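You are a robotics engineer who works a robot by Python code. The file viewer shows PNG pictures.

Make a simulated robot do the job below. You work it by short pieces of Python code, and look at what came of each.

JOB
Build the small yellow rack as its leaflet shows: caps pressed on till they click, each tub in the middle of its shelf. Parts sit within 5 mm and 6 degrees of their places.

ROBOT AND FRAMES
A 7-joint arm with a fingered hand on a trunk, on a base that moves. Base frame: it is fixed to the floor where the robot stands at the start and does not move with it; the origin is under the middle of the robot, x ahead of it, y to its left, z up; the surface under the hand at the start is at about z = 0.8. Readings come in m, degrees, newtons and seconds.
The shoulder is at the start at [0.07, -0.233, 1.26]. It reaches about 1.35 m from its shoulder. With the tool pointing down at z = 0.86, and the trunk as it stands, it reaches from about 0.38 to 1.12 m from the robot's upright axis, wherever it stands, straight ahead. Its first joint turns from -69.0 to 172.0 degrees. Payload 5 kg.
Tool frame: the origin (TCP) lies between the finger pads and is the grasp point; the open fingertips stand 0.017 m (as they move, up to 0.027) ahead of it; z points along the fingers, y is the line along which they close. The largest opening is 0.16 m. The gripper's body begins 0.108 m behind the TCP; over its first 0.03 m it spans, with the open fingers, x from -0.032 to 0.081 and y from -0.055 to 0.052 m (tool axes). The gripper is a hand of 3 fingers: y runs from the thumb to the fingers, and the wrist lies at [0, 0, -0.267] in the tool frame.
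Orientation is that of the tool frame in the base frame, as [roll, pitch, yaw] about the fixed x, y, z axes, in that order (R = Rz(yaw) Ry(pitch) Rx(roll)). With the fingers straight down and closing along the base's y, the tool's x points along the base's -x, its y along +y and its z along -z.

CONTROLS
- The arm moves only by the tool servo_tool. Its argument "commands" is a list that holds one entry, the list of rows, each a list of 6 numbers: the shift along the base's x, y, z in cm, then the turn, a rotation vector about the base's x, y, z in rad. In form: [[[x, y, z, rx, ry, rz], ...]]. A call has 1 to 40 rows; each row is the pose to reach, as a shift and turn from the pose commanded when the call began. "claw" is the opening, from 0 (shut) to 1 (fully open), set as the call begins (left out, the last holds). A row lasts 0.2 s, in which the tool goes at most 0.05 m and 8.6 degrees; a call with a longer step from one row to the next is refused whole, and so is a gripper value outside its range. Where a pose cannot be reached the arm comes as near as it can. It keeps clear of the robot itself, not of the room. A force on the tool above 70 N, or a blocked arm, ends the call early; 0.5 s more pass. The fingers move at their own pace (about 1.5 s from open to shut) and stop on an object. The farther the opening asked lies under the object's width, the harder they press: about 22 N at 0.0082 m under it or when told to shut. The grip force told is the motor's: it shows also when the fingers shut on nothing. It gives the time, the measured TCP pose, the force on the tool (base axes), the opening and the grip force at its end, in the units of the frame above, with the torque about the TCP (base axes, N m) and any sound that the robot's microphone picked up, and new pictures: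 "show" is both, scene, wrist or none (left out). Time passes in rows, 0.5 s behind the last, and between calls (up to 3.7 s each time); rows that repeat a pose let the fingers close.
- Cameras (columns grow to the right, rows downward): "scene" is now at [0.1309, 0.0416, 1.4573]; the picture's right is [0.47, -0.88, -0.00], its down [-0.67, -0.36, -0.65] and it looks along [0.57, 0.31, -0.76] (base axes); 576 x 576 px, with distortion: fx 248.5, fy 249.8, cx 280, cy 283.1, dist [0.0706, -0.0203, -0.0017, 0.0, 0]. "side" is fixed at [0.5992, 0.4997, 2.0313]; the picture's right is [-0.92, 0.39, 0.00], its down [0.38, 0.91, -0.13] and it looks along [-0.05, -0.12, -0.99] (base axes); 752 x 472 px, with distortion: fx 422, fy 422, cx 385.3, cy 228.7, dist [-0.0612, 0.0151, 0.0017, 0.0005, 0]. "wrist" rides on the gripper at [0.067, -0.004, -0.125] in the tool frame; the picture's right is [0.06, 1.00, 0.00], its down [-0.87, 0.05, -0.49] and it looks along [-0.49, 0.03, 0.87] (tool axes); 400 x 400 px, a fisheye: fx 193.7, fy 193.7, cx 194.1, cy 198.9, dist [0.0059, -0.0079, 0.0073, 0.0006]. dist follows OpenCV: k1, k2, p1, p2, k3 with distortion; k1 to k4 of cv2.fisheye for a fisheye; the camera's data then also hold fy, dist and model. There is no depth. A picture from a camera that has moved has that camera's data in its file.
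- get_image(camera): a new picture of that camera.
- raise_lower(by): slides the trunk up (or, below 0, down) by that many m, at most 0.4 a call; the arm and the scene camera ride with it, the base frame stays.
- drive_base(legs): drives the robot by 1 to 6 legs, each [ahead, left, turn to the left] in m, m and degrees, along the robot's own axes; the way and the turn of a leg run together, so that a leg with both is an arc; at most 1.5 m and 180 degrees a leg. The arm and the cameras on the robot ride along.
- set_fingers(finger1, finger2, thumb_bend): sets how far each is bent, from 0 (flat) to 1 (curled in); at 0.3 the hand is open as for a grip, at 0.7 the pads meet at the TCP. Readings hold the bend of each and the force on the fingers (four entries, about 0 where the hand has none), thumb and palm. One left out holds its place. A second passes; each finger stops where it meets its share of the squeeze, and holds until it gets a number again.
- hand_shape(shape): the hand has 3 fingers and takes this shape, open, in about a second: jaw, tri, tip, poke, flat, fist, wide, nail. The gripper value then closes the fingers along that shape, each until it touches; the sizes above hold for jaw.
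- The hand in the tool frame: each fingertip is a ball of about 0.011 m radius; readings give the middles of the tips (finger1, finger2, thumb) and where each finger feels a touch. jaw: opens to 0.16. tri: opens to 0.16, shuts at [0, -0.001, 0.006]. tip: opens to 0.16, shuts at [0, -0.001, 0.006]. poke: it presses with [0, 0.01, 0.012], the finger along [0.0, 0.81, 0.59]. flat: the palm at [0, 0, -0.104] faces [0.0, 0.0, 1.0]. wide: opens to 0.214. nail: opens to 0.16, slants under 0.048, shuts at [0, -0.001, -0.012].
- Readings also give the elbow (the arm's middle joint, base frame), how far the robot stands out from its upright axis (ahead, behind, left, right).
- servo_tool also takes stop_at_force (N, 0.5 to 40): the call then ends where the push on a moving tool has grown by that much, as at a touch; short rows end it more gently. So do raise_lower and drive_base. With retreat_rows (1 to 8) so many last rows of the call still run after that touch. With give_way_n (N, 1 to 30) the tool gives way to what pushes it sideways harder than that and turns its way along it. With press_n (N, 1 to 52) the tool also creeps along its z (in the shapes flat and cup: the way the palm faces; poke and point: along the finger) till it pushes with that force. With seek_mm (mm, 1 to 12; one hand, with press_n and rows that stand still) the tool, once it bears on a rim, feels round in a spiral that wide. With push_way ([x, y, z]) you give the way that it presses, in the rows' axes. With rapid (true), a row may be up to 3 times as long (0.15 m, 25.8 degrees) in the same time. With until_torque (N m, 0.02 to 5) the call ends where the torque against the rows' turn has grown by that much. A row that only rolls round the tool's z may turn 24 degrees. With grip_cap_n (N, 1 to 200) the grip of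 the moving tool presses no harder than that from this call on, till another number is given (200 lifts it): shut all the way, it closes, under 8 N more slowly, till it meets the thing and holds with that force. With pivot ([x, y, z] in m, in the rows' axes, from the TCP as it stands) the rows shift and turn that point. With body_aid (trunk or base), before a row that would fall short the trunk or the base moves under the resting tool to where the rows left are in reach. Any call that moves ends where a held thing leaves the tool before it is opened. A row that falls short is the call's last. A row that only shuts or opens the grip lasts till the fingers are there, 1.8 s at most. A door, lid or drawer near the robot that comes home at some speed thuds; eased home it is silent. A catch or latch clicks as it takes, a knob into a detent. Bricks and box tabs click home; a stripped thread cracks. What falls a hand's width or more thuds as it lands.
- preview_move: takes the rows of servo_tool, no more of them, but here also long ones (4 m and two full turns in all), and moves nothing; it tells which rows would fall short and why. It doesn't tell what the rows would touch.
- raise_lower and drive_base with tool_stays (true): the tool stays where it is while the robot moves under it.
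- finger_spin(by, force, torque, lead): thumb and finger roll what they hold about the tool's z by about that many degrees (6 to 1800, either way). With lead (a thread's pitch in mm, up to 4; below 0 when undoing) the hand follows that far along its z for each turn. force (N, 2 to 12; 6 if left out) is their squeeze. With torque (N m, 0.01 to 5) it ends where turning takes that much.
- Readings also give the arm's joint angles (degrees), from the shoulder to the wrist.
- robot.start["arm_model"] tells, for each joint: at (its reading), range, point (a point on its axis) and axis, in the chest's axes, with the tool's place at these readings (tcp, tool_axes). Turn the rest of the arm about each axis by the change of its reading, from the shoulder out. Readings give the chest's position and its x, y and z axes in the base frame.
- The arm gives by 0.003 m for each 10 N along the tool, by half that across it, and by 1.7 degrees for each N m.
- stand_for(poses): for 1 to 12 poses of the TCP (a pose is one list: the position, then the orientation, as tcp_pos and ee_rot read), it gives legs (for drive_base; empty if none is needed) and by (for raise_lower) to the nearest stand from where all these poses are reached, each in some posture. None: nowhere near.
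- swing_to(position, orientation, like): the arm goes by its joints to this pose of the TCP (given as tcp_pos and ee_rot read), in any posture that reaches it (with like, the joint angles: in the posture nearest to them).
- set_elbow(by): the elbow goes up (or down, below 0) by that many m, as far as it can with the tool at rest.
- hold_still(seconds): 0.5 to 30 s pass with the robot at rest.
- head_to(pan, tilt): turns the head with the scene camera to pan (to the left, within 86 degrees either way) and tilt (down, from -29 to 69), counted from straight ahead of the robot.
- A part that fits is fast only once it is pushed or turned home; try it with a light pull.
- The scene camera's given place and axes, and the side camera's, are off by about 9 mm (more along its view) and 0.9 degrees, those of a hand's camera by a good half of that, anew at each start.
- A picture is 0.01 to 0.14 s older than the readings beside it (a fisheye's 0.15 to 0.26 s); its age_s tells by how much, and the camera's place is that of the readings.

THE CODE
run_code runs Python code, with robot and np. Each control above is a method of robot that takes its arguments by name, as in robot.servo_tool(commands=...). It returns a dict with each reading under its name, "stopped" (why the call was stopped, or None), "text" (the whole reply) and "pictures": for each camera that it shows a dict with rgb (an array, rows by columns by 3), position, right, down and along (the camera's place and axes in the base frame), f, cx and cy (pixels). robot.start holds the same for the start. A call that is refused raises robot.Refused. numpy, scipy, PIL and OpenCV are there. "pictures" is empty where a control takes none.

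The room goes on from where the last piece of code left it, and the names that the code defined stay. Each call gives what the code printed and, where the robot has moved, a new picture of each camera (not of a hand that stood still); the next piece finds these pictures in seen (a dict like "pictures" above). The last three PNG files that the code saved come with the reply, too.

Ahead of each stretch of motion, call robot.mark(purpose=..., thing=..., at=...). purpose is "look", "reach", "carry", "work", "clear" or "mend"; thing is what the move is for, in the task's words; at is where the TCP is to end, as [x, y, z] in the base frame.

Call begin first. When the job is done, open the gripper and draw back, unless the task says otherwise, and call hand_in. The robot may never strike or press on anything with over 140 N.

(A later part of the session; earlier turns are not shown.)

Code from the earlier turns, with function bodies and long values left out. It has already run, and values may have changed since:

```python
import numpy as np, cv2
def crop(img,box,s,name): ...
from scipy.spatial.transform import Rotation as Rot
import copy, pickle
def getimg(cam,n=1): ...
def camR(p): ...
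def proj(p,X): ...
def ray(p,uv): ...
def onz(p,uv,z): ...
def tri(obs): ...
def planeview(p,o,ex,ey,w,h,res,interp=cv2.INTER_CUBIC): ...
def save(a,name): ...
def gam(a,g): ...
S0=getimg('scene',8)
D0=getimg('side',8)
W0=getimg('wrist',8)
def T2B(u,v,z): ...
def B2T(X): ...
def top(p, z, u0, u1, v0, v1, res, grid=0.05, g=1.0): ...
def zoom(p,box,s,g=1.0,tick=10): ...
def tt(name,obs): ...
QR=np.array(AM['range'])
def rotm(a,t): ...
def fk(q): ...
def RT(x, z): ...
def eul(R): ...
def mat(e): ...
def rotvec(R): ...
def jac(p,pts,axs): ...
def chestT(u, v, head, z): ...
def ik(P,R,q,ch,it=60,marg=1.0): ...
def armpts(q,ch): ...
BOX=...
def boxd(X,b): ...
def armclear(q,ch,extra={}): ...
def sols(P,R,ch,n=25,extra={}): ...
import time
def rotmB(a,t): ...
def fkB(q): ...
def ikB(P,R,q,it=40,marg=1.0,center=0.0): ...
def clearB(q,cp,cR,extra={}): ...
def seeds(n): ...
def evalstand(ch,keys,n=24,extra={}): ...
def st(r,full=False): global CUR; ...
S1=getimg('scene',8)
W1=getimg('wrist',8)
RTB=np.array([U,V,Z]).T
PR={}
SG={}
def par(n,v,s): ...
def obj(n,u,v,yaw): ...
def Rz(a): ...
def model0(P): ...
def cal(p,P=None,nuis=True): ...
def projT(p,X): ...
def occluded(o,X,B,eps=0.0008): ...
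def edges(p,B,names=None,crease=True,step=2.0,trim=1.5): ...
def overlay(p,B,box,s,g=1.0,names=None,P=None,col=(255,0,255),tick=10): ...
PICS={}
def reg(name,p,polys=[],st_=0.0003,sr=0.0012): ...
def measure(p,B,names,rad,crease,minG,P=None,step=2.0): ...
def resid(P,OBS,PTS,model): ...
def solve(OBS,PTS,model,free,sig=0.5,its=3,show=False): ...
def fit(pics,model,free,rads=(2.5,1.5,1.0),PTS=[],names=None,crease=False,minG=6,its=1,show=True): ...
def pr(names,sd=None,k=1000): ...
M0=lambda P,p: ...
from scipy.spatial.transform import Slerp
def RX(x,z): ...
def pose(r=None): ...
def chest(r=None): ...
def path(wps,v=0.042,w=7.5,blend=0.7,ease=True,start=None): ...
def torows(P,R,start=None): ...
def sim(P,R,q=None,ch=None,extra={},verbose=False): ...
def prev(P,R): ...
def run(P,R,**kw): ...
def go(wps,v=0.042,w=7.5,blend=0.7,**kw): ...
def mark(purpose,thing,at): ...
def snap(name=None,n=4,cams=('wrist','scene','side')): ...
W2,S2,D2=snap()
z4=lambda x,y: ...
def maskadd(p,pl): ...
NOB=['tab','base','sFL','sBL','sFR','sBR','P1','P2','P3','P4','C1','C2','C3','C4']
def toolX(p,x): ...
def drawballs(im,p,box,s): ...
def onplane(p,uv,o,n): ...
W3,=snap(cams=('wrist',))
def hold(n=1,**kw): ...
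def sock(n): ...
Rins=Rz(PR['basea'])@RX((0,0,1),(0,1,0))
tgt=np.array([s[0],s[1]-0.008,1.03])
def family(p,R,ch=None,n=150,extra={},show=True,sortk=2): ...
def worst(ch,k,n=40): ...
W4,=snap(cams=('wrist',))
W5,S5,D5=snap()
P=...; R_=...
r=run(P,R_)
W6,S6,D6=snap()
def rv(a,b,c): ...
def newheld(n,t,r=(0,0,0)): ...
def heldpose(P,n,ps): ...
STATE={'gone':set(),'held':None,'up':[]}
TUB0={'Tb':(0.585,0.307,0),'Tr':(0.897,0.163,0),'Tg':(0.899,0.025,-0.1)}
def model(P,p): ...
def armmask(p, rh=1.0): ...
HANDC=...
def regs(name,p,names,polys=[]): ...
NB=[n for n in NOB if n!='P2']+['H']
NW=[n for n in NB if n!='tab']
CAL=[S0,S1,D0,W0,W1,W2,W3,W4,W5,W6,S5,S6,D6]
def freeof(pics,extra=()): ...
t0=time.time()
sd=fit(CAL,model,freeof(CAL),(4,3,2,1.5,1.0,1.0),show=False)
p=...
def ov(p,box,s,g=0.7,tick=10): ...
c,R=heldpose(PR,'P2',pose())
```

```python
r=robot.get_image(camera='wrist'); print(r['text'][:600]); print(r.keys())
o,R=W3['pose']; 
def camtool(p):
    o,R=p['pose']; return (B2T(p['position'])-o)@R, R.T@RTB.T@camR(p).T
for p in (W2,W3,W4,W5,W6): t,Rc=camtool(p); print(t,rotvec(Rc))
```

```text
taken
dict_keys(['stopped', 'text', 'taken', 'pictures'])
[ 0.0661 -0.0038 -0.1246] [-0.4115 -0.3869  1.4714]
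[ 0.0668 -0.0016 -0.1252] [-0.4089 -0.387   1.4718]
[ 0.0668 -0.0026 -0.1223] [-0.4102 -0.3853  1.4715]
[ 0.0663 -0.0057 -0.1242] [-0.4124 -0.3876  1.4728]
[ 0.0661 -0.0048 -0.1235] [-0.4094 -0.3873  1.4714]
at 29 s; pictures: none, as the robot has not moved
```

```python
Wn=getimg('wrist',4); print(Wn['position']-W6['position'],rotvec(camR(Wn)@camR(W6).T), seen['wrist']['position']-W6['position'])
print(open('now.json').read()[:1500])
T_C=np.array([0.0668,-0.0038,-0.1243]); R_C=Rot.from_rotvec([-0.4103,-0.3869,1.4717]).as_matrix()
def posefromcam(p):
    R=RTB.T@camR(p).T@R_C.T; return B2T(p['position'])-R@T_C,R
for p in (W2,W3,W4,W5,W6): p['rd']=p.get('rd',p['pose']); p['pose']=posefromcam(p)
S5['pose']=W5['pose']; S6['pose']=D6['pose']=W6['pose']
for p in CAL:
    if p['cam']=='wrist':
        for i in range(6): SG[f"{p['id']}_{i}"]=(0,0.0015 if i<3 else 0.002)
_model=model
def model(P,p):
    if p['cam']=='wrist' and 'id' in p and p.get('S',{}).get('held'):
        q=dict(p); d=np.array([P[f"{p['id']}_{i}"] for i in range(6)]); R=camR(p); q['position']=p['position']+R.T@d[:3]; q['right'],q['down'],q['along']=rv(*d[3:]).T@R
        q['pose']=posefromcam(q); return _model(P,q)
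    if 'wid' in p:
        w=PICS[p['wid']]; q=dict(w); d=np.array([P[f"{w['id']}_{i}"] for i in range(6)]); R=camR(w); q['position']=w['position']+R.T@d[:3]; q['right'],q['down'],q['along']=rv(*d[3:]).T@R
        q2=dict(p); q2['pose']=posefromcam(q); return _model(P,q2)
    return _model(P,p)
S5['wid']='W5';S6['wid']=D6['wid']='W6'
sd=fit(CAL,model,freeof(CAL),(4,2,1.5,1.0,1.0),show=False)
pr([n for n in freeof(CAL) if '_' not in n],sd)
for p in CAL:
    if p['cam']!='side': pr([f"{p['id']}_{i}" for i in range(6)]); 
    if 'rd' in p: print('    reading-cam in cam axes',camR(p)@RTB@(p['rd'][0]-p['pose'][0])*1000)
```

```text
[0. 0. 0.] [0. 0. 0.] [0. 0. 0.]
{"scene": "pics/117_scene", "wrist": "pics/117_wrist", "side": "pics/117_side"}
scene0=-3.1±2.0  scene1=-3.1±1.3  scene2=-6.6±2.7  scene3=-4.4±1.1  scene4=-3.8±1.7  scene5=-4.8±2.0  side0=5.3±2.3  side1=-2.6±2.9  side2=3.5±3.0  side3=3.1±1.8  side4=4.1±1.8  side5=-10.1±2.3  wrist0=-2.4±1.4  wrist1=-1.9±1.1  wrist2=9.7±1.8  wrist3=-4.1±1.3  wrist4=0.7±1.4  wrist5=1.4±2.3  zt=801.7±1.6  tabu=705.4±1.8  tabv=79.8±1.6  taba=8.6±2.4  tabL=590.6±1.5  tabW=1197.4±3.0  baseu=580.9±1.7  basev=78.9±1.5  basea=8.7±2.4  baseL=199.6±0.5  baseW=339.9±0.9  baseH=6.5±0.4  su=70.9±0.3  sv=140.6±0.4  sW=26.3±0.4  sH=46.0±0.5  pL=358.8±0.9  pW=21.5±0.1  P1u=598.6±1.5  P1v=386.4±1.4  P1a=8.8±2.4  P2u=597.2±1.5  P2v=448.4±1.4  P2a=3149.8±2.5  P3u=593.8±1.5  P3v=506.1±1.4  P3a=9.7±2.5  P4u=728.9±1.7  P4v=114.4±1.5  P4a=-1583.4±2.5  cW=28.4±0.2  cH=13.9±0.3  C1u=668.2±1.6  C1v=597.3±1.5  C1a=399.4±26.8  C2u=535.6±1.5  C2v=571.6±1.5  C2a=101.8±7.8  C3u=503.3±1.6  C3v=642.9±1.6  C3a=-113.9±14.0  C4u=446.0±1.7  C4v=183.2±1.5  C4a=64.4±17.7  P2h0=23.3±1.5  P2h3=14.6±16.7  P2h1=-0.3±1.5  P2h4=-17.5±2.2  P2h2=8.3±1.5  P2h5=2.4±2.5
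S0_0=0.0  S0_1=-0.0  S0_2=0.0  S0_3=0.1  S0_4=-0.2  S0_5=-0.7
S1_0=0.0  S1_1=0.0  S1_2=-0.1  S1_3=-0.1  S1_4=-0.1  S1_5=-0.0
W0_0=0.0  W0_1=1.4  W0_2=0.3  W0_3=-0.5  W0_4=-1.2  W0_5=0.2
W1_0=-0.1  W1_1=0.5  W1_2=-0.1  W1_3=0.4  W1_4=0.7  W1_5=-1.1
W2_0=-0.4  W2_1=-0.1  W2_2=1.3  W2_3=0.3  W2_4=-1.6  W2_5=-0.0
    reading-cam in cam axes [-0.0856 -0.8573 -0.0521]
W3_0=-0.6  W3_1=0.5  W3_2=-1.0  W3_3=0.2  W3_4=-0.4  W3_5=-0.5
    reading-cam in cam axes [-2.0231 -0.4646  0.6907]
W4_0=-0.5  W4_1=-0.9  W4_2=0.9  W4_3=-0.0  W4_4=0.6  W4_5=0.8
    reading-cam in cam axes [-1.3207  1.0485 -1.7779]
W5_0=1.1  W5_1=-1.0  W5_2=-0.7  W5_3=0.1  W5_4=1.4  W5_5=0.7
    reading-cam in cam axes [ 1.8139 -0.5686 -0.2646]
W6_0=0.1  W6_1=-0.6  W6_2=0.7  W6_3=-0.7  W6_4=0.5  W6_5=-0.2
    reading-cam in cam axes [ 1.1783 -0.0966 -0.9507]
S5_0=-0.1  S5_1=-0.0  S5_2=0.0  S5_3=0.1  S5_4=0.1  S5_5=0.2
S6_0=0.0  S6_1=-0.0  S6_2=0.1  S6_3=-0.1  S6_4=0.2  S6_5=0.5
at 29 s; pictures: none, as the robot has not moved
```

```python
def refined(w,P=None):
    P=PR if P is None else P
    q=dict(w); d=np.array([P[f"{w['id']}_{i}"] for i in range(6)]); R=camR(w); q['position']=w['position']+R.T@d[:3]; q['right'],q['down'],q['along']=rv(*d[3:]).T@R
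    return posefromcam(q)
ps=refined(W6); c,R=heldpose(PR,'P2',ps); print('tool',ps[0],'bottom',c-R[:,0]*PR['pL']/2,'axis',R[:,0],'y',R[:,1],'sock',sock('BL'),PR['zt']+PR['sH'])
save(np.hstack([ov(W6,(140,240,240,350),8,0.6),ov(S6,(270,215,310,270),16)]),'a.png'); save(np.hstack([ov(W4,(130,0,270,330),4),ov(W6,(130,0,270,330),4)]),'b.png')
```

```text
tool [0.648  0.2127 1.0303] bottom [0.6468 0.2175 0.8742] axis [0.0044 0.02   0.9998] y [ 0.9997  0.0256 -0.0049] sock [0.6506 0.2201] 0.8477417433931158
at 29 s; pictures: a.png, b.png
```

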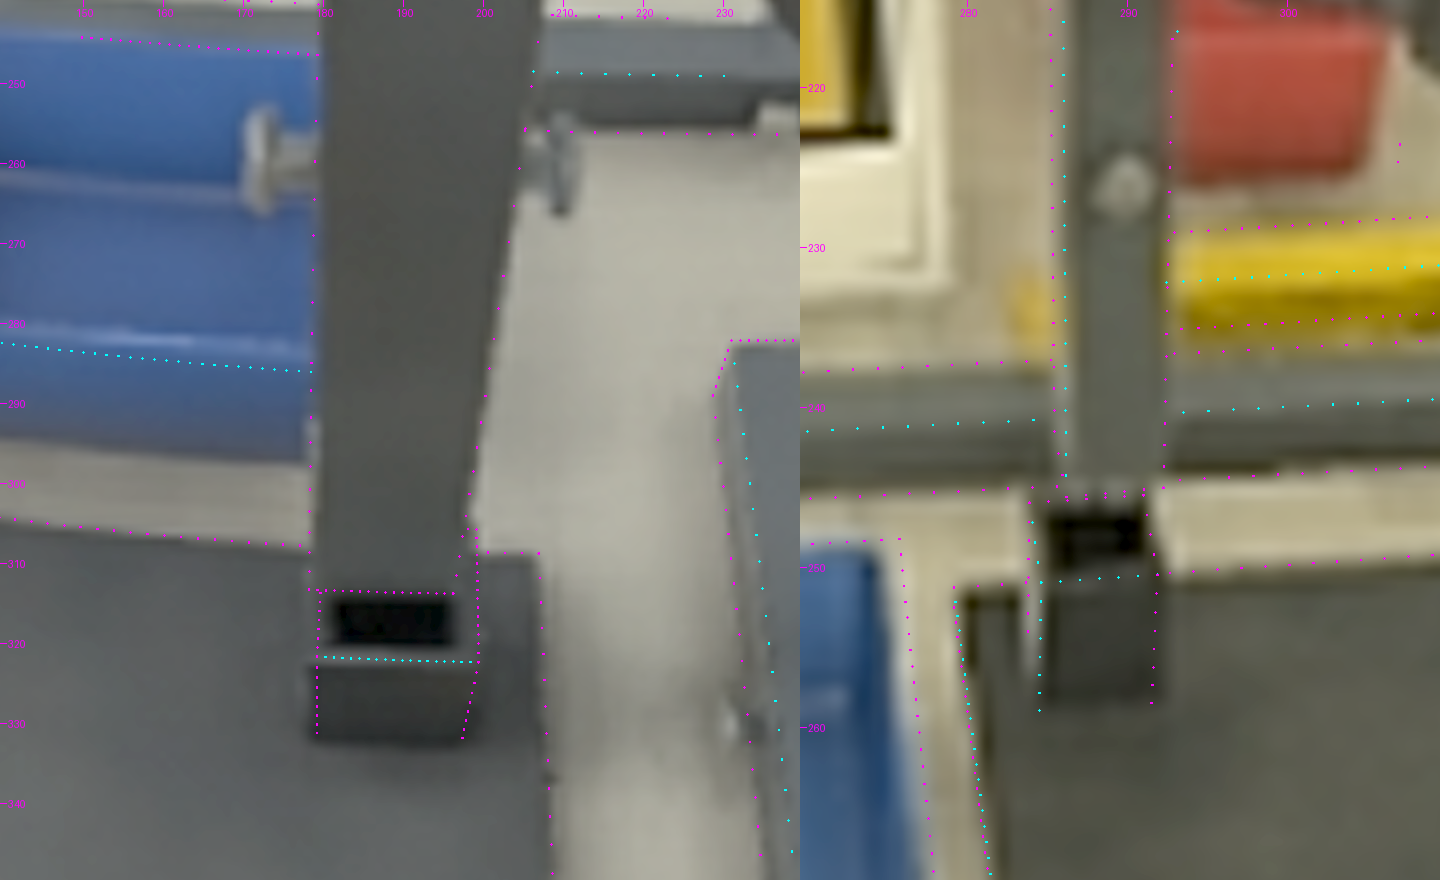

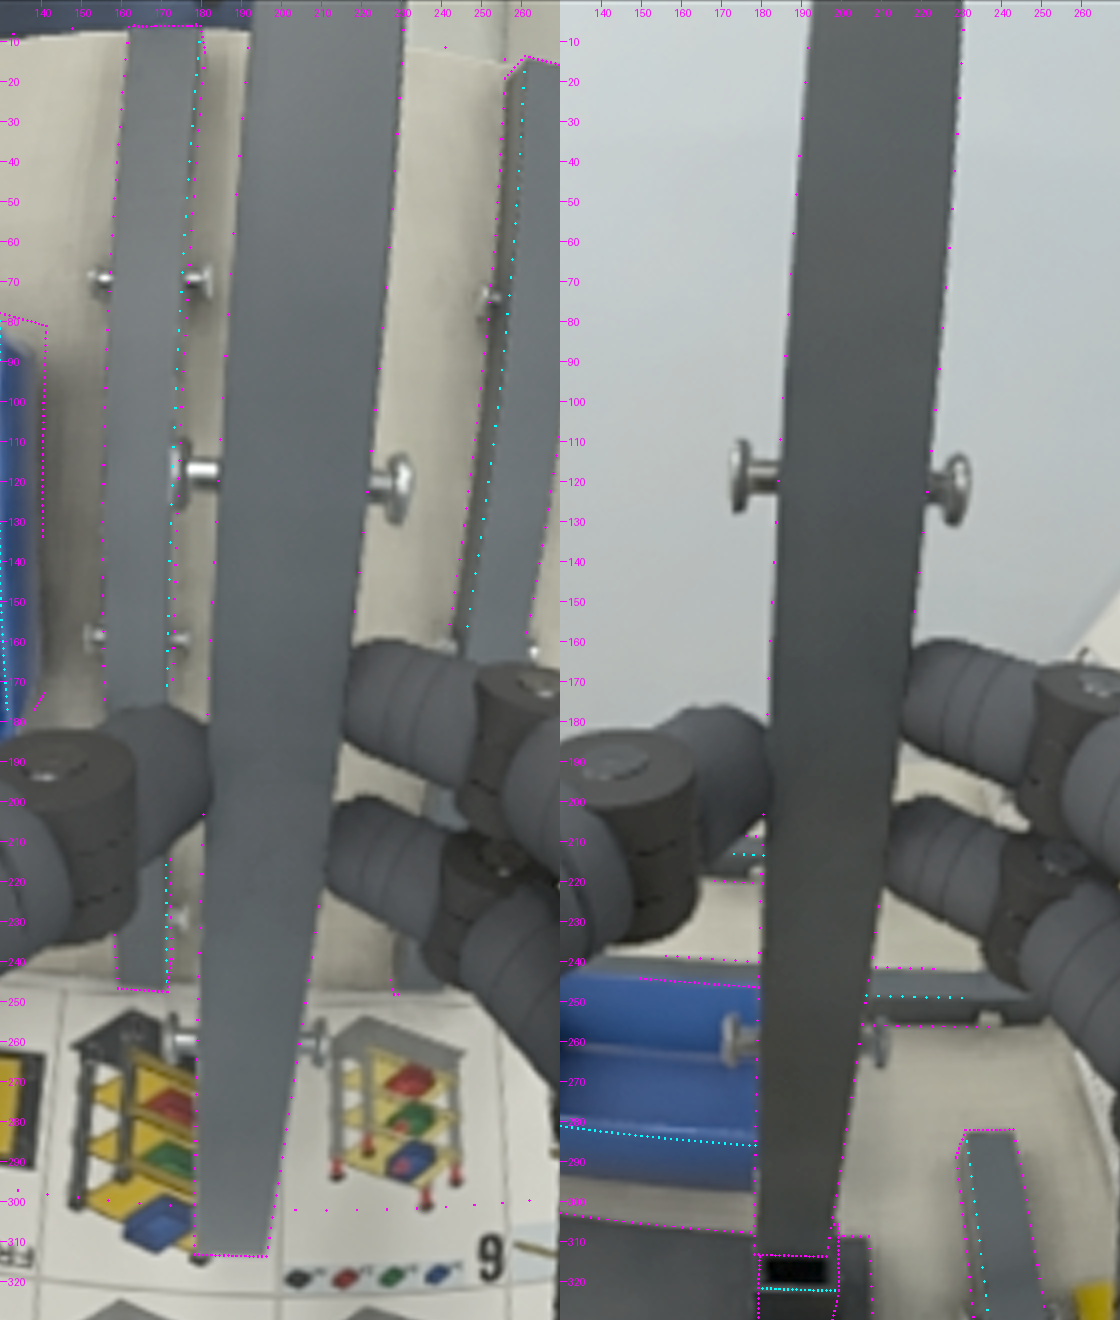

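```python
EST=None
def reading(r=None):
    r=CUR if r is None else r
    return B2T(np.array(r['tcp_pos'])),RTB.T@mat(r['ee_rot'])
def pose(r=None): return reading(r) if (EST is None or r is not None) else (EST[0].copy(),EST[1].copy())
def run(P,R,**kw):
    global EST
    rows=torows(P,R); assert len(rows)<=40,len(rows)
    p0,R0=pose(); off=p0-reading()[0]
    r=st(robot.servo_tool(commands=[rows],**kw))
    if r['stopped'] or kw.get('press_n') or kw.get('give_way_n'): EST=(reading()[0],R[-1] if not kw.get('give_way_n') and np.allclose(R[0],R[-1],atol=0.01) else reading()[1])
    else:
        EST=(P[-1].copy(),R[-1].copy()); d=reading()[0]-EST[0]; a=np.degrees(np.linalg.norm(rotvec(reading()[1]@EST[1].T)))
        if np.linalg.norm(d)>0.003 or a>0.6: print('   reading-est',d.round(4),a.round(2))
    return r
def snap(name=None,n=4,cams=('wrist','scene','side')):
    out=[]
    for c in cams:
        p=getimg(c,n); p['rd']=reading(); p['tips']=np.array(CUR['fingertips']); p['q']=np.array(CUR['joint angles']); p['ch']=chest(); out.append(p)
        p['pose']=posefromcam(p) if c=='wrist' else (out[0]['pose'] if cams[0]=='wrist' else reading())
    return out
def toolfor(n,c,R):
    # tool pose that puts held thing n at centre c, orientation R
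    Rt=R@rv(*[PR[f'{n}h{i}'] for i in (3,4,5)]).T
    return c-Rt@np.array([PR[f'{n}h{i}'] for i in range(3)]),Rt
def sock(n):
    a={'F':-1,'B':1}[n[0]];b={'L':1,'R':-1}[n[1]]
    return (np.array([PR['baseu'],PR['basev'],0])+Rz(PR['basea'])@[a*0.0703,b*0.1403,0])[:2]
EST=refined(W6); PR['P2h3']=0.005
Rins=Rz(PR['basea'])@RX((0,0,1),(0,1,0)); s=sock('BL'); ztop=PR['zt']+PR['sH']
def postat(n,s,zb): return toolfor(n,np.array([s[0],s[1],zb+PR['pL']/2]),Rins)
a=postat('P2',s,ztop+0.008); b=postat('P2',s,ztop-0.012)
mark('carry','post',b[0]-[0,0,0.028])
r=go([a],v=0.012)
r=go([b],v=0.004,blend=0,stop_at_force=3)
W7,S7,D7=snap()
```

```text
t 30.5 tcpT [0.651  0.2113 1.0105] rot [8.9, -89.0, -78.3] F [ 0.  -0.8 -1.5] M [-0.03  0.    0.  ] w 0.0192 g 21.9 q [79.7, 86.3, -110.2, 107.1, 20.7, 45.9, 167.1] chz 1.2608 stopped None
t 31.9 tcpT [0.6504 0.2097 0.9938] rot [7.5, -88.9, -76.8] F [ 0.3 -0.1 -1.5] M [0.   0.01 0.01] w 0.0192 g 21.8 q [78.0, 85.4, -110.6, 106.1, 22.5, 46.1, 166.6] chz 1.2608 stopped None
at 32 s; pictures: scene, wrist, side
```

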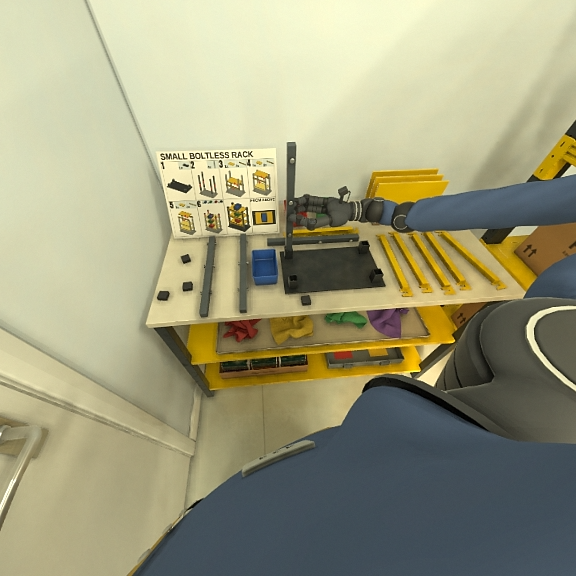

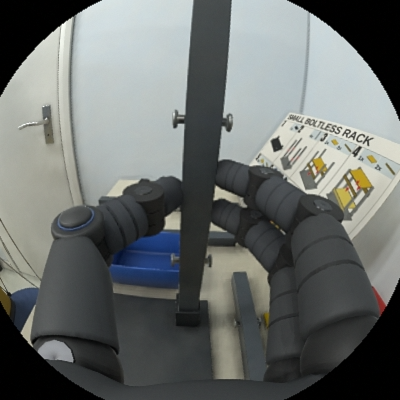

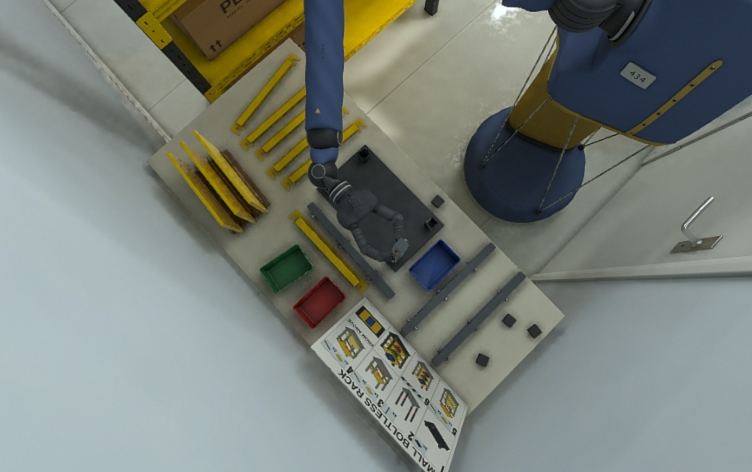

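```python
p,R=pose()
mark('work','post',p-[0,0,0.028])
r=go([(p-[0,0,0.036],R)],v=0.005,blend=0,stop_at_force=10); print(r['text'])
```

```text
t 34.1 tcpT [0.6512 0.2097 0.9649] rot [12.5, -88.7, -81.9] F [ 0.2 -0.4  0.8] M [0.   0.03 0.  ] w 0.0192 g 22.2 q [79.3, 83.6, -115.7, 104.3, 26.6, 46.5, 166.6] chz 1.2604 stopped stopped in row 8: the force on the tool changed by as much as was asked; the commanded pose now lies on the row's line, as far along as the tool got
time_s: 34.1
tcp_pos: [0.5343, 0.4273, 0.9649]
ee_rot: [12.5, -88.7, -81.9]
wrist_force: [0.3, -0.3, 0.8]
torque: [-0.01, 0.03, 0.0]
width: 0.0192
grip_force: 22.2
shape: jaw
bend: [0.66, 0.66, 0.65]
finger forces: [9.9, 9.8, 0.0, 0.0, 20.0, 0.1]
fingertips: [[0.0149, 0.0184, 0.0051], [-0.015, 0.0191, 0.0059], [0.0003, -0.0193, 0.0033]]
touch: [[0.0158, 0.0104, 0.0061], [-0.0155, 0.0111, 0.006], [-0.0003, -0.0106, 0.004]]
joint angles: [79.3, 83.6, -115.7, 104.3, 26.6, 46.5, 166.6]
elbow: [0.4304, -0.2154, 1.228]
joints allow a turn about the tool's z of: [0.0, -340.0]
trunk travel left (down, up): [-0.651, 0.289]
robot x, y, heading: [-0.2451, 0.22, 45.7]
stands out: [0.74, 0.28, 0.28, 0.875]
chest position: [-0.2375, 0.2146, 1.2604]
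chest axes: [[0.698, 0.7161, -0.0024], [-0.7161, 0.698, 0.0062], [0.0061, -0.0026, 1.0]]
head pan, tilt: [-29.9, 50.0]
stopped in row 8: the force on the tool changed by as much as was asked; the commanded pose now lies on the row's line, as far along as the tool got
at 34 s; pictures: scene, wrist, side
```

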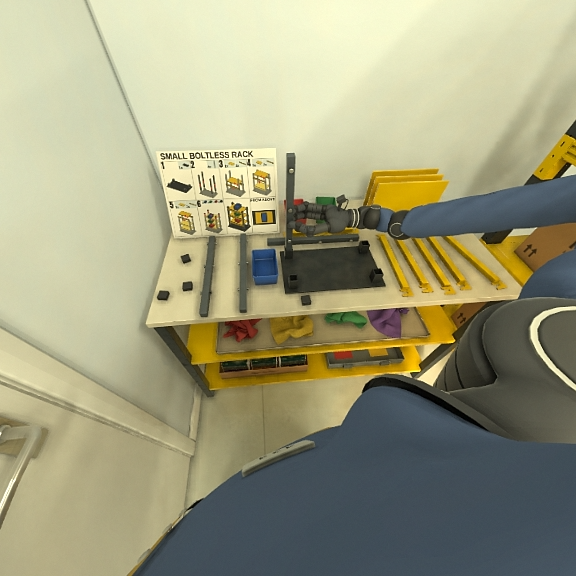

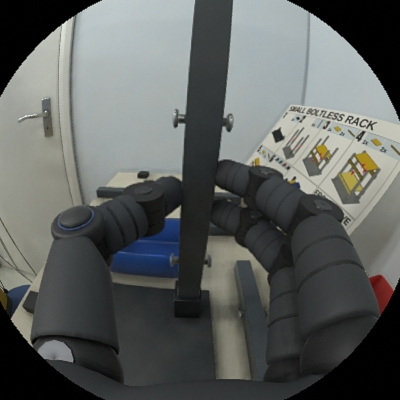

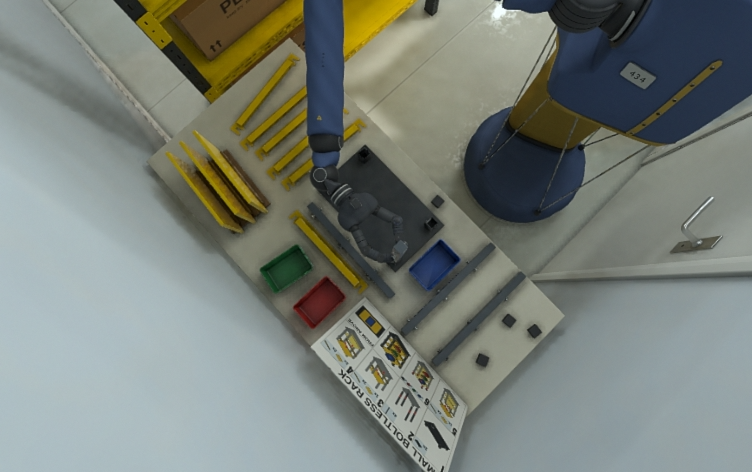

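```python
ZT=0.8015
def handspheres(opening):
    h=opening/2; S=[]
    def seg(a,b,ra,rb,n):
        for t in np.linspace(0,1,n): S.append(np.r_[np.array(a)*(1-t)+np.array(b)*t,ra+(rb-ra)*t])
    f=np.clip((h-0.016)/0.064,-0.3,1.5)
    for x in (0.015,-0.015):
        tip=[x,h+0.011,0.006]; dip=[x,0.0476+f*0.040,-0.0136-f*0.009]; pip=[x,0.062+f*0.017,-0.054-f*0.008]
        seg(tip,dip,0.011,0.0115,4);seg(dip,pip,0.0115,0.013,4);seg(pip,[x,0.045,-0.11],0.013,0.014,4)
    tip=[0,-h-0.012,0.004]; ip=[0,-0.0415-f*0.05,-0.021-f*0.005]; mp=[0,-0.064-f*0.024,-0.056-f*0.01]
    seg(tip,ip,0.011,0.012,4);seg(ip,mp,0.012,0.014,4);seg(mp,[0,-0.04,-0.115],0.014,0.016,4)
    seg([0,-0.025,-0.135],[0,0.025,-0.135],0.034,0.034,3); seg([0,0,-0.16],[0,0,-0.2],0.038,0.036,2)
    seg([0.04,-0.004,-0.14],[0.075,-0.004,-0.135],0.012,0.02,3); seg([0.08,-0.004,-0.155],[0.04,-0.004,-0.175],0.012,0.008,2)
    return np.array(S)
def armspheres(q,ch):
    pts,tcp=armpts(q,ch); S=[]
    for a,b,ra,rb,n in ((pts[1],pts[3],0.09,0.075,12),(pts[3],pts[4],0.07,0.045,16),(pts[4],pts[5],0.047,0.044,4),(pts[5],pts[5]+(tcp-pts[5])*0.25,0.044,0.038,3)):
        for t in np.linspace(0,1,n): S.append(np.r_[a+(b-a)*t,ra+(rb-ra)*t])
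    return np.array(S)
OBS={}
def obox(n,c,h): OBS[n]=tuple((c[i]-h[i],c[i]+h[i]) for i in range(3))
BOX['leaf1']=((0.79,1.0),(0.235,0.68),(0,0.86));BOX['leaf2']=((0.82,1.0),(0.235,0.68),(0,0.92));BOX['leaf2b']=((0.85,1.0),(0.235,0.68),(0,0.99));BOX['leaf3']=((0.89,1.0),(0.235,0.68),(0,1.075))
BOX['table']=((0.41,1.005),(-0.52,0.68),(0,ZT))
obox('Tb',(0.587,0.309,0.826),(0.064,0.041,0.025))
for n in('FL','BL','FR','BR'): s=sock(n); obox('s'+n,(s[0],s[1],0.825),(0.015,0.015,0.023))
def addpost(n): s=sock(n); obox('U'+n,(s[0],s[1],0.988),(0.019,0.011,0.18))
addpost('BL')
def check(P,R,opening=0.03,held=None,ignore=(),q=None,ch=None,verbose=False):
    q=np.array(CUR['joint angles']) if q is None else q; ch=chest() if ch is None else ch
    HS=handspheres(opening); res={}; allok=True; mm=(999,0); AB={k:v for k,v in {**BOX,**OBS}.items() if k not in ignore}
    for i,(p,r) in enumerate(zip(P,R)):
        q,ok=ik(RTB@p,RTB@r,q,ch,30,3.0); allok&=ok
        m=np.minimum(q-QR[:,0],QR[:,1]-q); mm=min(mm,(round(m.min()),int(m.argmin())+1))
        parts={'arm':armspheres(q,ch),'hand':np.c_[p+HS[:,:3]@r.T,HS[:,3]]}
        if held is not None: parts['held']=np.c_[p+held[:,:3]@r.T,held[:,3]]
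        row=[]
        for pn,S in parts.items():
            for n,b in AB.items():
                d=(boxd(S[:,:3],b)-S[:,3]).min(); row.append((round(float(d),3),pn,n))
                if d<res.get((pn,n),(9,))[0]: res[(pn,n)]=(round(float(d),3),i)
        if verbose: print(i,p.round(3),q.round(0),ok,min(row),armpts(q,ch)[0][3].round(2))
    print('rows',len(P),'ik',allok,'margin',mm,'qend',q.round(0),'elbow',armpts(q,ch)[0][3].round(2)); print('  ',[(k,v) for k,v in sorted(res.items(),key=lambda a:a[1])[:7] if v[0]<0.06])
    return q
def rodspheres(x0,x1,y,z,r): return np.array([[x,y,z,r] for x in np.linspace(x0,x1,25)])
def tiltroll(R0,R1,roll_hint,ts):
    # orientation path: z axis swings on a great circle, while the tool rolls by the angle nearest roll_hint
    ax=np.cross(R0[:,2],R1[:,2]); an=np.arctan2(np.linalg.norm(ax),R0[:,2]@R1[:,2]); ax=ax/max(np.linalg.norm(ax),1e-9)
    D=(rotm(ax,an)@R0).T@R1; ro=np.arctan2(D[1,0],D[0,0]); ro+=2*np.pi*np.round((np.radians(roll_hint)-ro)/(2*np.pi))
    return [rotm(ax,an*(t[0] if np.ndim(t) else t))@R0@Rz(ro*(t[1] if np.ndim(t) else t)) for t in ts]
p,R=pose()
Rp3=Rz(PR['P3a'])@RX((1,0,0),(0,0,-1)); h3=np.array([PR['P3u']-0.027,PR['P3v'],0.87])
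Rs=tiltroll(R,Rp3,-270,[(0.25,0.1),(0.6,0.35),(0.9,0.6),(1,0.85)])
wps=[(p+[0,-0.05,0.005],R),((0.58,0.11,1.0),Rs[0]),((0.50,0.16,1.0),Rs[1]),((0.48,0.3,0.98),Rs[2]),((0.53,0.45,0.94),Rs[3]),(h3,Rp3)]
P,R_=path(wps,w=8.2); check(P,R_,0.04,verbose=True)
```

```text
0 [0.651 0.202 0.966] [  79.   84. -116.  103.   26.   48.  167.] True (0.001, 'hand', 'UBL') [ 0.33 -0.36  1.22]
1 [0.649 0.174 0.969] [  80.   86. -116.  103.   25.   50.  166.] True (0.02, 'hand', 'UBL') [ 0.31 -0.38  1.23]
2 [0.639 0.152 0.975] [  83.   89. -115.  105.   16.   51.  158.] True (0.038, 'hand', 'UBL') [ 0.28 -0.39  1.23]
3 [0.623 0.14  0.982] [  86.   93. -113.  108.    2.   50.  146.] True (0.048, 'hand', 'UBL') [ 0.25 -0.41  1.24]
4 [0.606 0.128 0.989] [  88.   96. -109.  111.  -10.   48.  136.] True (0.058, 'hand', 'UBL') [ 0.23 -0.42  1.24]
5 [0.59  0.118 0.996] [  88.   99. -105.  114.  -20.   45.  126.] True (0.068, 'hand', 'UBL') [ 0.2  -0.43  1.25]
6 [0.577 0.114 0.999] [  88.  100. -101.  116.  -27.   42.  118.] True (0.075, 'hand', 'UBL') [ 0.2  -0.43  1.25]
7 [0.568 0.118 1.   ] [ 88.  99. -99. 117. -32.  41. 110.] True (0.075, 'hand', 'UBL') [ 0.2  -0.43  1.25]
8 [0.559 0.123 1.   ] [ 88.  98. -96. 118. -37.  39. 103.] True (0.072, 'hand', 'UBL') [ 0.21 -0.43  1.25]
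9 [0.55  0.129 1.   ] [ 88.  98. -94. 120. -42.  37.  96.] True (0.07, 'hand', 'UBL') [ 0.21 -0.42  1.25]
10 [0.541 0.134 1.   ] [ 89.  97. -92. 121. -46.  34.  89.] True (0.068, 'hand', 'UBL') [ 0.22 -0.42  1.25]
11 [0.532 0.14  1.   ] [ 89.  96. -91. 123. -50.  31.  83.] True (0.071, 'hand', 'UBL') [ 0.23 -0.42  1.26]
12 [0.524 0.145 1.   ] [ 90.  95. -89. 125. -53.  28.  78.] True (0.077, 'hand', 'UBL') [ 0.23 -0.42  1.26]
13 [0.515 0.151 1.   ] [ 90.  95. -88. 128. -56.  24.  73.] True (0.088, 'hand', 'UBL') [ 0.24 -0.41  1.26]
14 [0.506 0.157 1.   ] [ 91.  94. -87. 130. -59.  21.  68.] True (0.1, 'hand', 'UBL') [ 0.25 -0.41  1.26]
15 [0.5   0.166 0.999] [ 91.  92. -86. 132. -61.  18.  64.] True (0.11, 'hand', 'UBL') [ 0.27 -0.4   1.26]
16 [0.497 0.181 0.997] [ 92.  88. -85. 132. -65.  17.  59.] True (0.117, 'hand', 'UBL') [ 0.3  -0.39  1.26]
17 [0.495 0.196 0.995] [ 92.  85. -85. 132. -68.  16.  54.] True (0.116, 'hand', 'UBL') [ 0.33 -0.37  1.26]
18 [0.493 0.212 0.993] [ 93.  81. -85. 132. -71.  15.  50.] True (0.105, 'hand', 'UBL') [ 0.36 -0.34  1.27]
19 [0.49  0.228 0.99 ] [ 94.  77. -85. 132. -74.  14.  45.] True (0.092, 'hand', 'UBL') [ 0.39 -0.32  1.27]
20 [0.488 0.244 0.988] [ 94.  73. -85. 132. -77.  13.  41.] True (0.082, 'hand', 'UBL') [ 0.41 -0.29  1.27]
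21 [0.486 0.259 0.986] [ 95.  69. -85. 132. -79.  11.  37.] True (0.076, 'hand', 'UBL') [ 0.44 -0.26  1.28]
22 [0.484 0.275 0.984] [ 97.  65. -88. 132. -81.  10.  33.] True (0.074, 'hand', 'UBL') [ 0.46 -0.23  1.29]
23 [0.482 0.291 0.981] [102.  61. -93. 132. -81.   9.  29.] True (0.077, 'hand', 'UBL') [ 0.48 -0.2   1.32]
24 [0.483 0.308 0.978] [103.  58. -96. 131. -81.   8.  24.] True (0.085, 'hand', 'UBL') [ 0.5  -0.17  1.33]
25 [0.489 0.326 0.973] [103.  55. -97. 129. -81.   8.  16.] True (0.097, 'hand', 'UBL') [ 0.51 -0.15  1.33]
26 [0.494 0.343 0.968] [103.  52. -98. 127. -81.   8.   9.] True (0.102, 'hand', 'Tb') [ 0.52 -0.12  1.34]
27 [0.5   0.361 0.964] [103.  49. -99. 125. -81.   8.   1.] True (0.099, 'hand', 'Tb') [ 0.53 -0.1   1.34]
28 [0.506 0.379 0.959] [ 103.   46. -100.  123.  -81.    8.   -7.] True (0.097, 'hand', 'UBL') [ 0.54 -0.07  1.35]
29 [0.512 0.397 0.954] [ 103.   43. -101.  120.  -81.    8.  -15.] True (0.092, 'hand', 'Tb') [ 0.55 -0.05  1.35]
30 [0.518 0.415 0.949] [ 103.   41. -102.  118.  -81.    8.  -22.] True (0.09, 'hand', 'Tb') [ 0.55 -0.02  1.35]
31 [0.524 0.433 0.944] [ 103.   38. -103.  116.  -81.    8.  -30.] True (0.091, 'hand', 'Tb') [0.56 0.   1.36]
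32 [0.531 0.449 0.937] [ 103.   36. -103.  113.  -81.    8.  -38.] True (0.093, 'hand', 'Tb') [0.56 0.03 1.36]
33 [0.538 0.462 0.925] [ 103.   34. -104.  111.  -80.    7.  -47.] True (0.092, 'hand', 'Tb') [0.56 0.04 1.35]
34 [0.545 0.473 0.911] [ 102.   33. -105.  109.  -79.    6.  -56.] True (0.091, 'hand', 'Tb') [0.57 0.05 1.35]
35 [0.553 0.484 0.897] [ 101.   32. -106.  107.  -78.    6.  -65.] True (0.079, 'hand', 'table') [0.57 0.07 1.34]
36 [0.56  0.495 0.883] [ 100.   30. -107.  105.  -77.    6.  -74.] True (0.065, 'hand', 'table') [0.57 0.08 1.34]
37 [0.565 0.504 0.873] [ 100.   29. -108.  104.  -76.    5.  -81.] True (0.054, 'hand', 'table') [0.57 0.09 1.34]
38 [0.567 0.506 0.87 ] [ 100.   29. -108.  103.  -75.    5.  -82.] True (0.052, 'hand', 'table') [0.57 0.09 1.33]
rows 39 ik True margin (3, 5) qend [ 100.   29. -108.  103.  -75.    5.  -82.] elbow [0.57 0.09 1.33]
   [(('hand', 'UBL'), (0.001, 0)), (('hand', 'table'), (0.052, 38))]
at 34 s; pictures: none, as the robot has not moved
```

```python
mark('clear','post',p+[0,-0.05,0.005])
r=hold(1,claw=0.27)
mark('reach','post',h3)
r=run(P,R_); print(B2T(np.array(r['elbow'])))
STATE['held']=None; STATE['up'].append('BL')
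def newup(n):
    par(n+'tu',0,0.02);par(n+'tv',0,0.02);par(n+'du',0,0.0007);par(n+'dv',0,0.0007);par(n+'dz',0,0.001)
newup('BL')
W8,S8,D8=snap()
```

```text
t 35.4 tcpT [0.6512 0.2096 0.9645] rot [14.0, -88.7, -83.2] F [ 0.7 -0.5  1. ] M [-0.03  0.01 -0.02] w 0.0441 g 0.1 q [79.3, 83.6, -115.7, 104.2, 26.6, 46.5, 166.6] chz 1.2605 stopped None
   mean force [-0.04, -0.58, 0.4]
t 43.9 tcpT [0.5657 0.5062 0.8711] rot [179.9, 0.0, 21.2] F [ 0.3 -0.2 -0.2] M [-0.   -0.01  0.01] w 0.0441 g 0.1 q [108.2, 26.7, -120.1, 105.7, -65.2, 9.7, -78.8] chz 1.2613 stopped None
[0.5544 0.1167 1.4043]
at 44 s; pictures: scene, wrist, side
```

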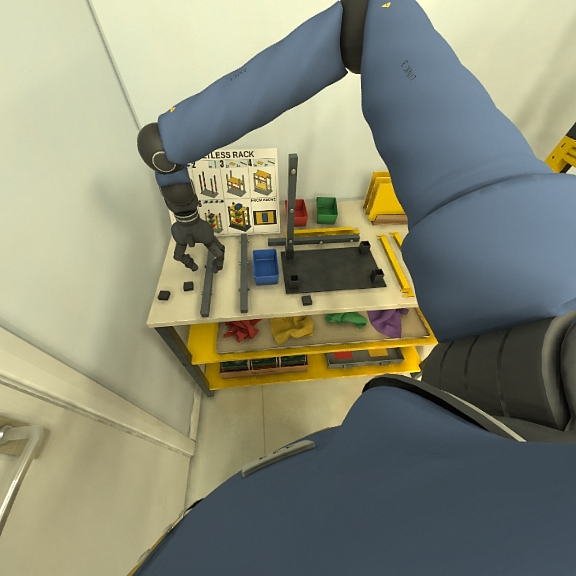

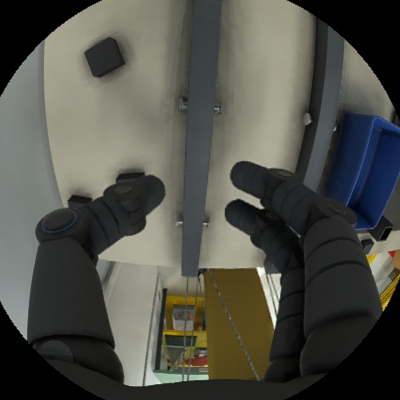

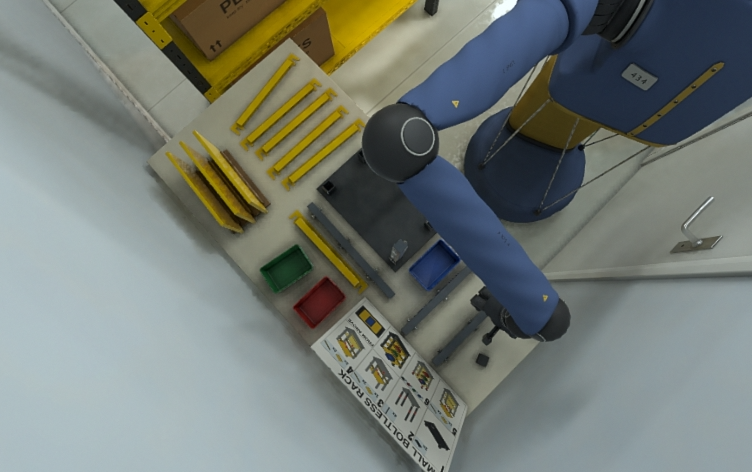

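```python
class Track(dict):
    def __init__(s,d): super().__init__(d); s.used=set()
    def __getitem__(s,k): s.used.add(k); return super().__getitem__(k)
def solve(OBS,PTS,model,free,sig=0.5,its=3,show=False):
    OBS=[(p,o) for p,o in OBS if o]
    blocks=[([po],[]) for po in OBS]+([([],PTS)] if PTS else [])
    for it in range(its):
        rs=[];Js=[]
        for ob,pt in blocks:
            T=Track(PR); r=resid(T,ob,pt,model); J=np.zeros((len(r),len(free)))
            for j,n in enumerate(free):
                if n in T.used:
                    o=PR[n];PR[n]=o+1e-5; J[:,j]=(resid(PR,ob,pt,model)-r)/1e-5; PR[n]=o
            rs.append(r);Js.append(J)
        r=np.concatenate(rs);J=np.vstack(Js)
        x0=np.array([PR[n]-SG[n][0] for n in free]); s=np.array([SG[n][1] for n in free]); dx=np.zeros(len(free))
        for k in range(6):
            w=1/(1+((r+J@dx)/sig)**2)/sig**2/3
            H=J.T@(J*w[:,None])+np.diag(1/s**2); dx=-np.linalg.solve(H,J.T@(w*r)+x0/s**2)
        for n,d in zip(free,dx): PR[n]+=d
    if show: print('n',len(r),'mad',np.median(np.abs(r+J@dx)).round(3))
    return dict(zip(free,np.sqrt(np.diag(np.linalg.inv(H)))))
def handmask(p):
    # mask the fingers in a wrist picture from the hand model
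    op=max(p['tips'][0,1]-p['tips'][2,1]-0.023,0.0); HS=handspheres(op); q=cal(p,nuis=False); o,R=p['pose']; m=p['mask']
    t=np.linspace(0,6.28,16)[:,None]; c0=B2T(q['position'])
    for i in range(36):
        if i%4==3: continue
        pts=[]
        for s in (HS[i],HS[i+1]):
            c=o+R@s[:3]; w=c-c0; w/=np.linalg.norm(w); a=np.cross(w,[0.3,0.5,0.8]);a/=np.linalg.norm(a);b=np.cross(w,a)
            pts.append(projT(q,c+(s[3]+0.0045)*(a*np.cos(t)+b*np.sin(t))))
        cv2.fillConvexPoly(m,cv2.convexHull(np.clip(np.vstack(pts),-500,900).astype(np.int32)),1)
    m[372:]=1
def regs(name,p,names,polys=[],wid=None):
    reg(name,p,list(polys),*((0.001,0.0015) if p['cam']=='wrist' else (0.0005,0.0012))); p['S']=copy.deepcopy(STATE); p['own']=True; p['names']=names
    if p['cam']!='wrist': armmask(p)
    else: handmask(p)
    if wid: p['wid']=wid
for p in CAL:
    if p['cam']=='wrist':
        for i in range(6): SG[f"{p['id']}_{i}"]=(0,0.001 if i<3 else 0.0015)
NB=['tab','base','sFL','sBL','sFR','sBR','P1','P3','P4','C1','C2','C3','C4','UBL']
regs('W8',W8,['P1','P3','C1','tab']); regs('S8',S8,NB,[[(345,0),(576,0),(576,576),(430,576),(400,250)]])
CAL+=[W8,S8]
t0=time.time(); sd=fit(CAL,model,freeof(CAL),(4,2,1.0,1.0),show=False); print(time.time()-t0)
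pr([n for n in freeof(CAL) if '_' not in n]+['BLtu','BLtv'],sd); pr([f"W8_{i}" for i in range(6)])
a=ov(W8,(0,0,400,400),3); mk=cv2.resize(W8['mask'],None,fx=3,fy=3,interpolation=cv2.INTER_NEAREST); a[mk>0,0]+=30; save(a,'a.png')
print(refined(W8)[0],reading()[0],EST[0])
```

```text
6.443259000778198
scene0=-4.1±1.4  scene1=-3.3±1.0  scene2=-4.7±1.8  scene3=-4.3±1.0  scene4=-3.9±1.6  scene5=-5.4±1.8  side0=5.3±2.2  side1=-0.7±2.3  side2=4.4±2.3  side3=3.2±1.7  side4=3.8±1.8  side5=-10.6±2.1  wrist0=-1.4±0.5  wrist1=-1.5±0.6  wrist2=11.5±1.0  wrist3=-4.6±1.0  wrist4=0.8±1.2  wrist5=0.9±2.0  zt=800.4±0.9  tabu=706.8±1.0  tabv=80.8±0.9  taba=9.1±2.2  tabL=590.8±1.2  tabW=1197.5±2.4  baseu=582.4±1.0  basev=79.8±0.8  basea=8.9±2.2  baseL=199.5±0.5  baseW=340.0±0.7  baseH=6.6±0.4  su=71.0±0.3  sv=139.9±0.4  sW=26.3±0.4  sH=45.6±0.4  pL=358.9±0.8  pW=21.5±0.1  P1u=599.9±0.6  P1v=387.4±0.5  P1a=9.2±2.3  P2u=598.5±0.7  P2v=449.4±0.5  P2a=3150.3±2.3  P3u=595.2±0.6  P3v=507.1±0.5  P3a=10.5±2.3  P4u=730.4±1.0  P4v=115.5±0.9  P4a=-1582.7±2.3  cW=28.4±0.1  cH=13.9±0.2  C1u=669.0±0.6  C1v=598.1±0.7  C1a=408.3±11.8  C2u=536.8±0.6  C2v=572.5±0.6  C2a=102.0±7.7  C3u=504.5±0.7  C3v=643.8±0.7  C3a=-113.4±13.9  C4u=447.3±0.9  C4v=184.1±0.8  C4a=65.4±17.3  P2h0=22.2±0.9  P2h3=15.6±16.5  P2h1=0.7±0.5  P2h4=-17.9±2.1  P2h2=9.6±0.9  P2h5=1.9±2.3  BLtu=0.0  BLtv=0.0
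W8_0=-0.0  W8_1=0.1  W8_2=0.5  W8_3=-0.5  W8_4=-0.6  W8_5=-0.5
[0.5655 0.5079 0.8705] [0.5657 0.5062 0.8711] [0.5668 0.5061 0.87  ]
at 44 s; pictures: a.png
```

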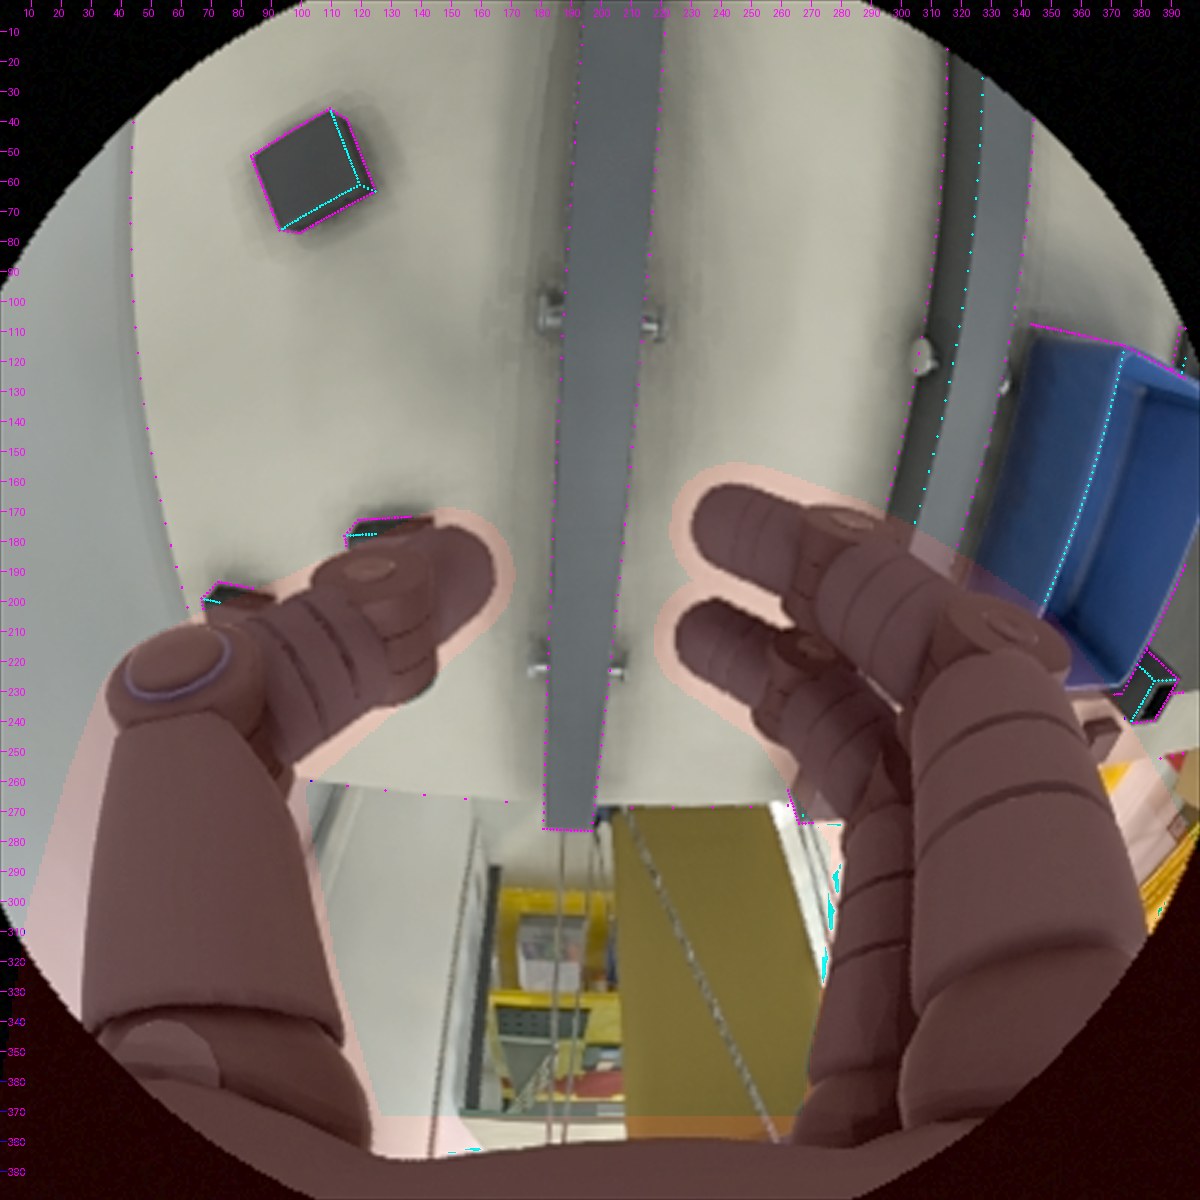

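```python
ZT=0.8003; BOX['table']=((0.41,1.005),(-0.52,0.68),(0,ZT)); addpost('BL')
def freeof(pics,extra=()):
    ids=[p['id'] for p in pics]
    return [n for n in PR if (('_' in n and n.split('_')[0] in ids) or ('_' not in n and not(n[0]=='B' and n[1].isdigit()) and n not in('bL','bB','bH','bD'))) or n in extra]
def setest(w):
    global EST; EST=refined(w)
def postgrasp(n,d=0.025):
    R=Rz(PR[n+'a']); return np.array([PR[n+'u'],PR[n+'v'],PR['zt']+0.0187])-R[:,0]*d,R@RX((1,0,0),(0,0,-1))
setest(W8); g,Rg=postgrasp('P3')
mark('reach','post',g)
r=go([(g+[0,0,0.012],Rg,0.025),(g,Rg,0.008)],claw=0.23)
r=hold(1,claw=0.0); print(r['touch'])
newheld('P3',(0.025,0.0005,0.0077),(0,-0.005,0))
Rins=Rz(PR['basea'])@RX((0,0,1),(0,1,0)); ztop=PR['zt']+PR['sH']
s=sock('FL'); tg=postat('P3',s,ztop+0.014)
Rs=tiltroll(Rg,tg[1],270,[(0,0.1),(0.05,0.4),(0.2,0.66),(0.6,0.88)])
wps=[(g+[0,0,0.03],Rg,0.025),((0.52,0.47,0.94),Rs[0]),((0.45,0.43,1.0),Rs[1]),((0.43,0.38,1.03),Rs[2]),((0.46,0.28,1.06),Rs[3]),(tg[0]+[0,0,0.025],tg[1]),(*tg,0.02)]
P,R_=path(wps,w=8.3); ROD=rodspheres(-0.15,0.2,0,0.008,0.016); check(P[2:],R_[2:],0.02,ROD)
```

```text
t 46.0 tcpT [0.5713 0.5043 0.8186] rot [179.8, -0.1, 21.3] F [-0.9  0.   3.5] M [-0.02  0.02 -0.02] w 0.0385 g 0.0 q [104.5, 26.0, -122.1, 103.7, -62.6, 6.5, -80.0] chz 1.2635 stopped None
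t 46.7 tcpT [0.5716 0.5044 0.8186] rot [179.8, -0.1, 21.3] F [0.4 1.  2.6] M [ 0.06 -0.   -0.01] w 0.0285 g 0.0 q [104.5, 26.0, -122.1, 103.7, -62.6, 6.5, -80.1] chz 1.2635 stopped None
   mean force [0.05, 0.02, 3.01]
[[0.0118, 0.0223, 0.0179], [-0.0174, 0.0222, 0.0178], [-0.0023, -0.0279, 0.0183]]
rows 39 ik True margin (6, 4) qend [  94.   97. -126.  123.   12.   41.  157.] elbow [ 0.22 -0.42  1.24]
   [(('held', 'sFL'), (0.001, 38)), (('held', 'leaf1'), (0.016, 0)), (('held', 'Tb'), (0.035, 38)), (('held', 'table'), (0.044, 0)), (('held', 'leaf2'), (0.046, 0)), (('held', 'UBL'), (0.05, 6)), (('hand', 'table'), (0.051, 0))]
at 47 s; pictures: scene, wrist, side
```

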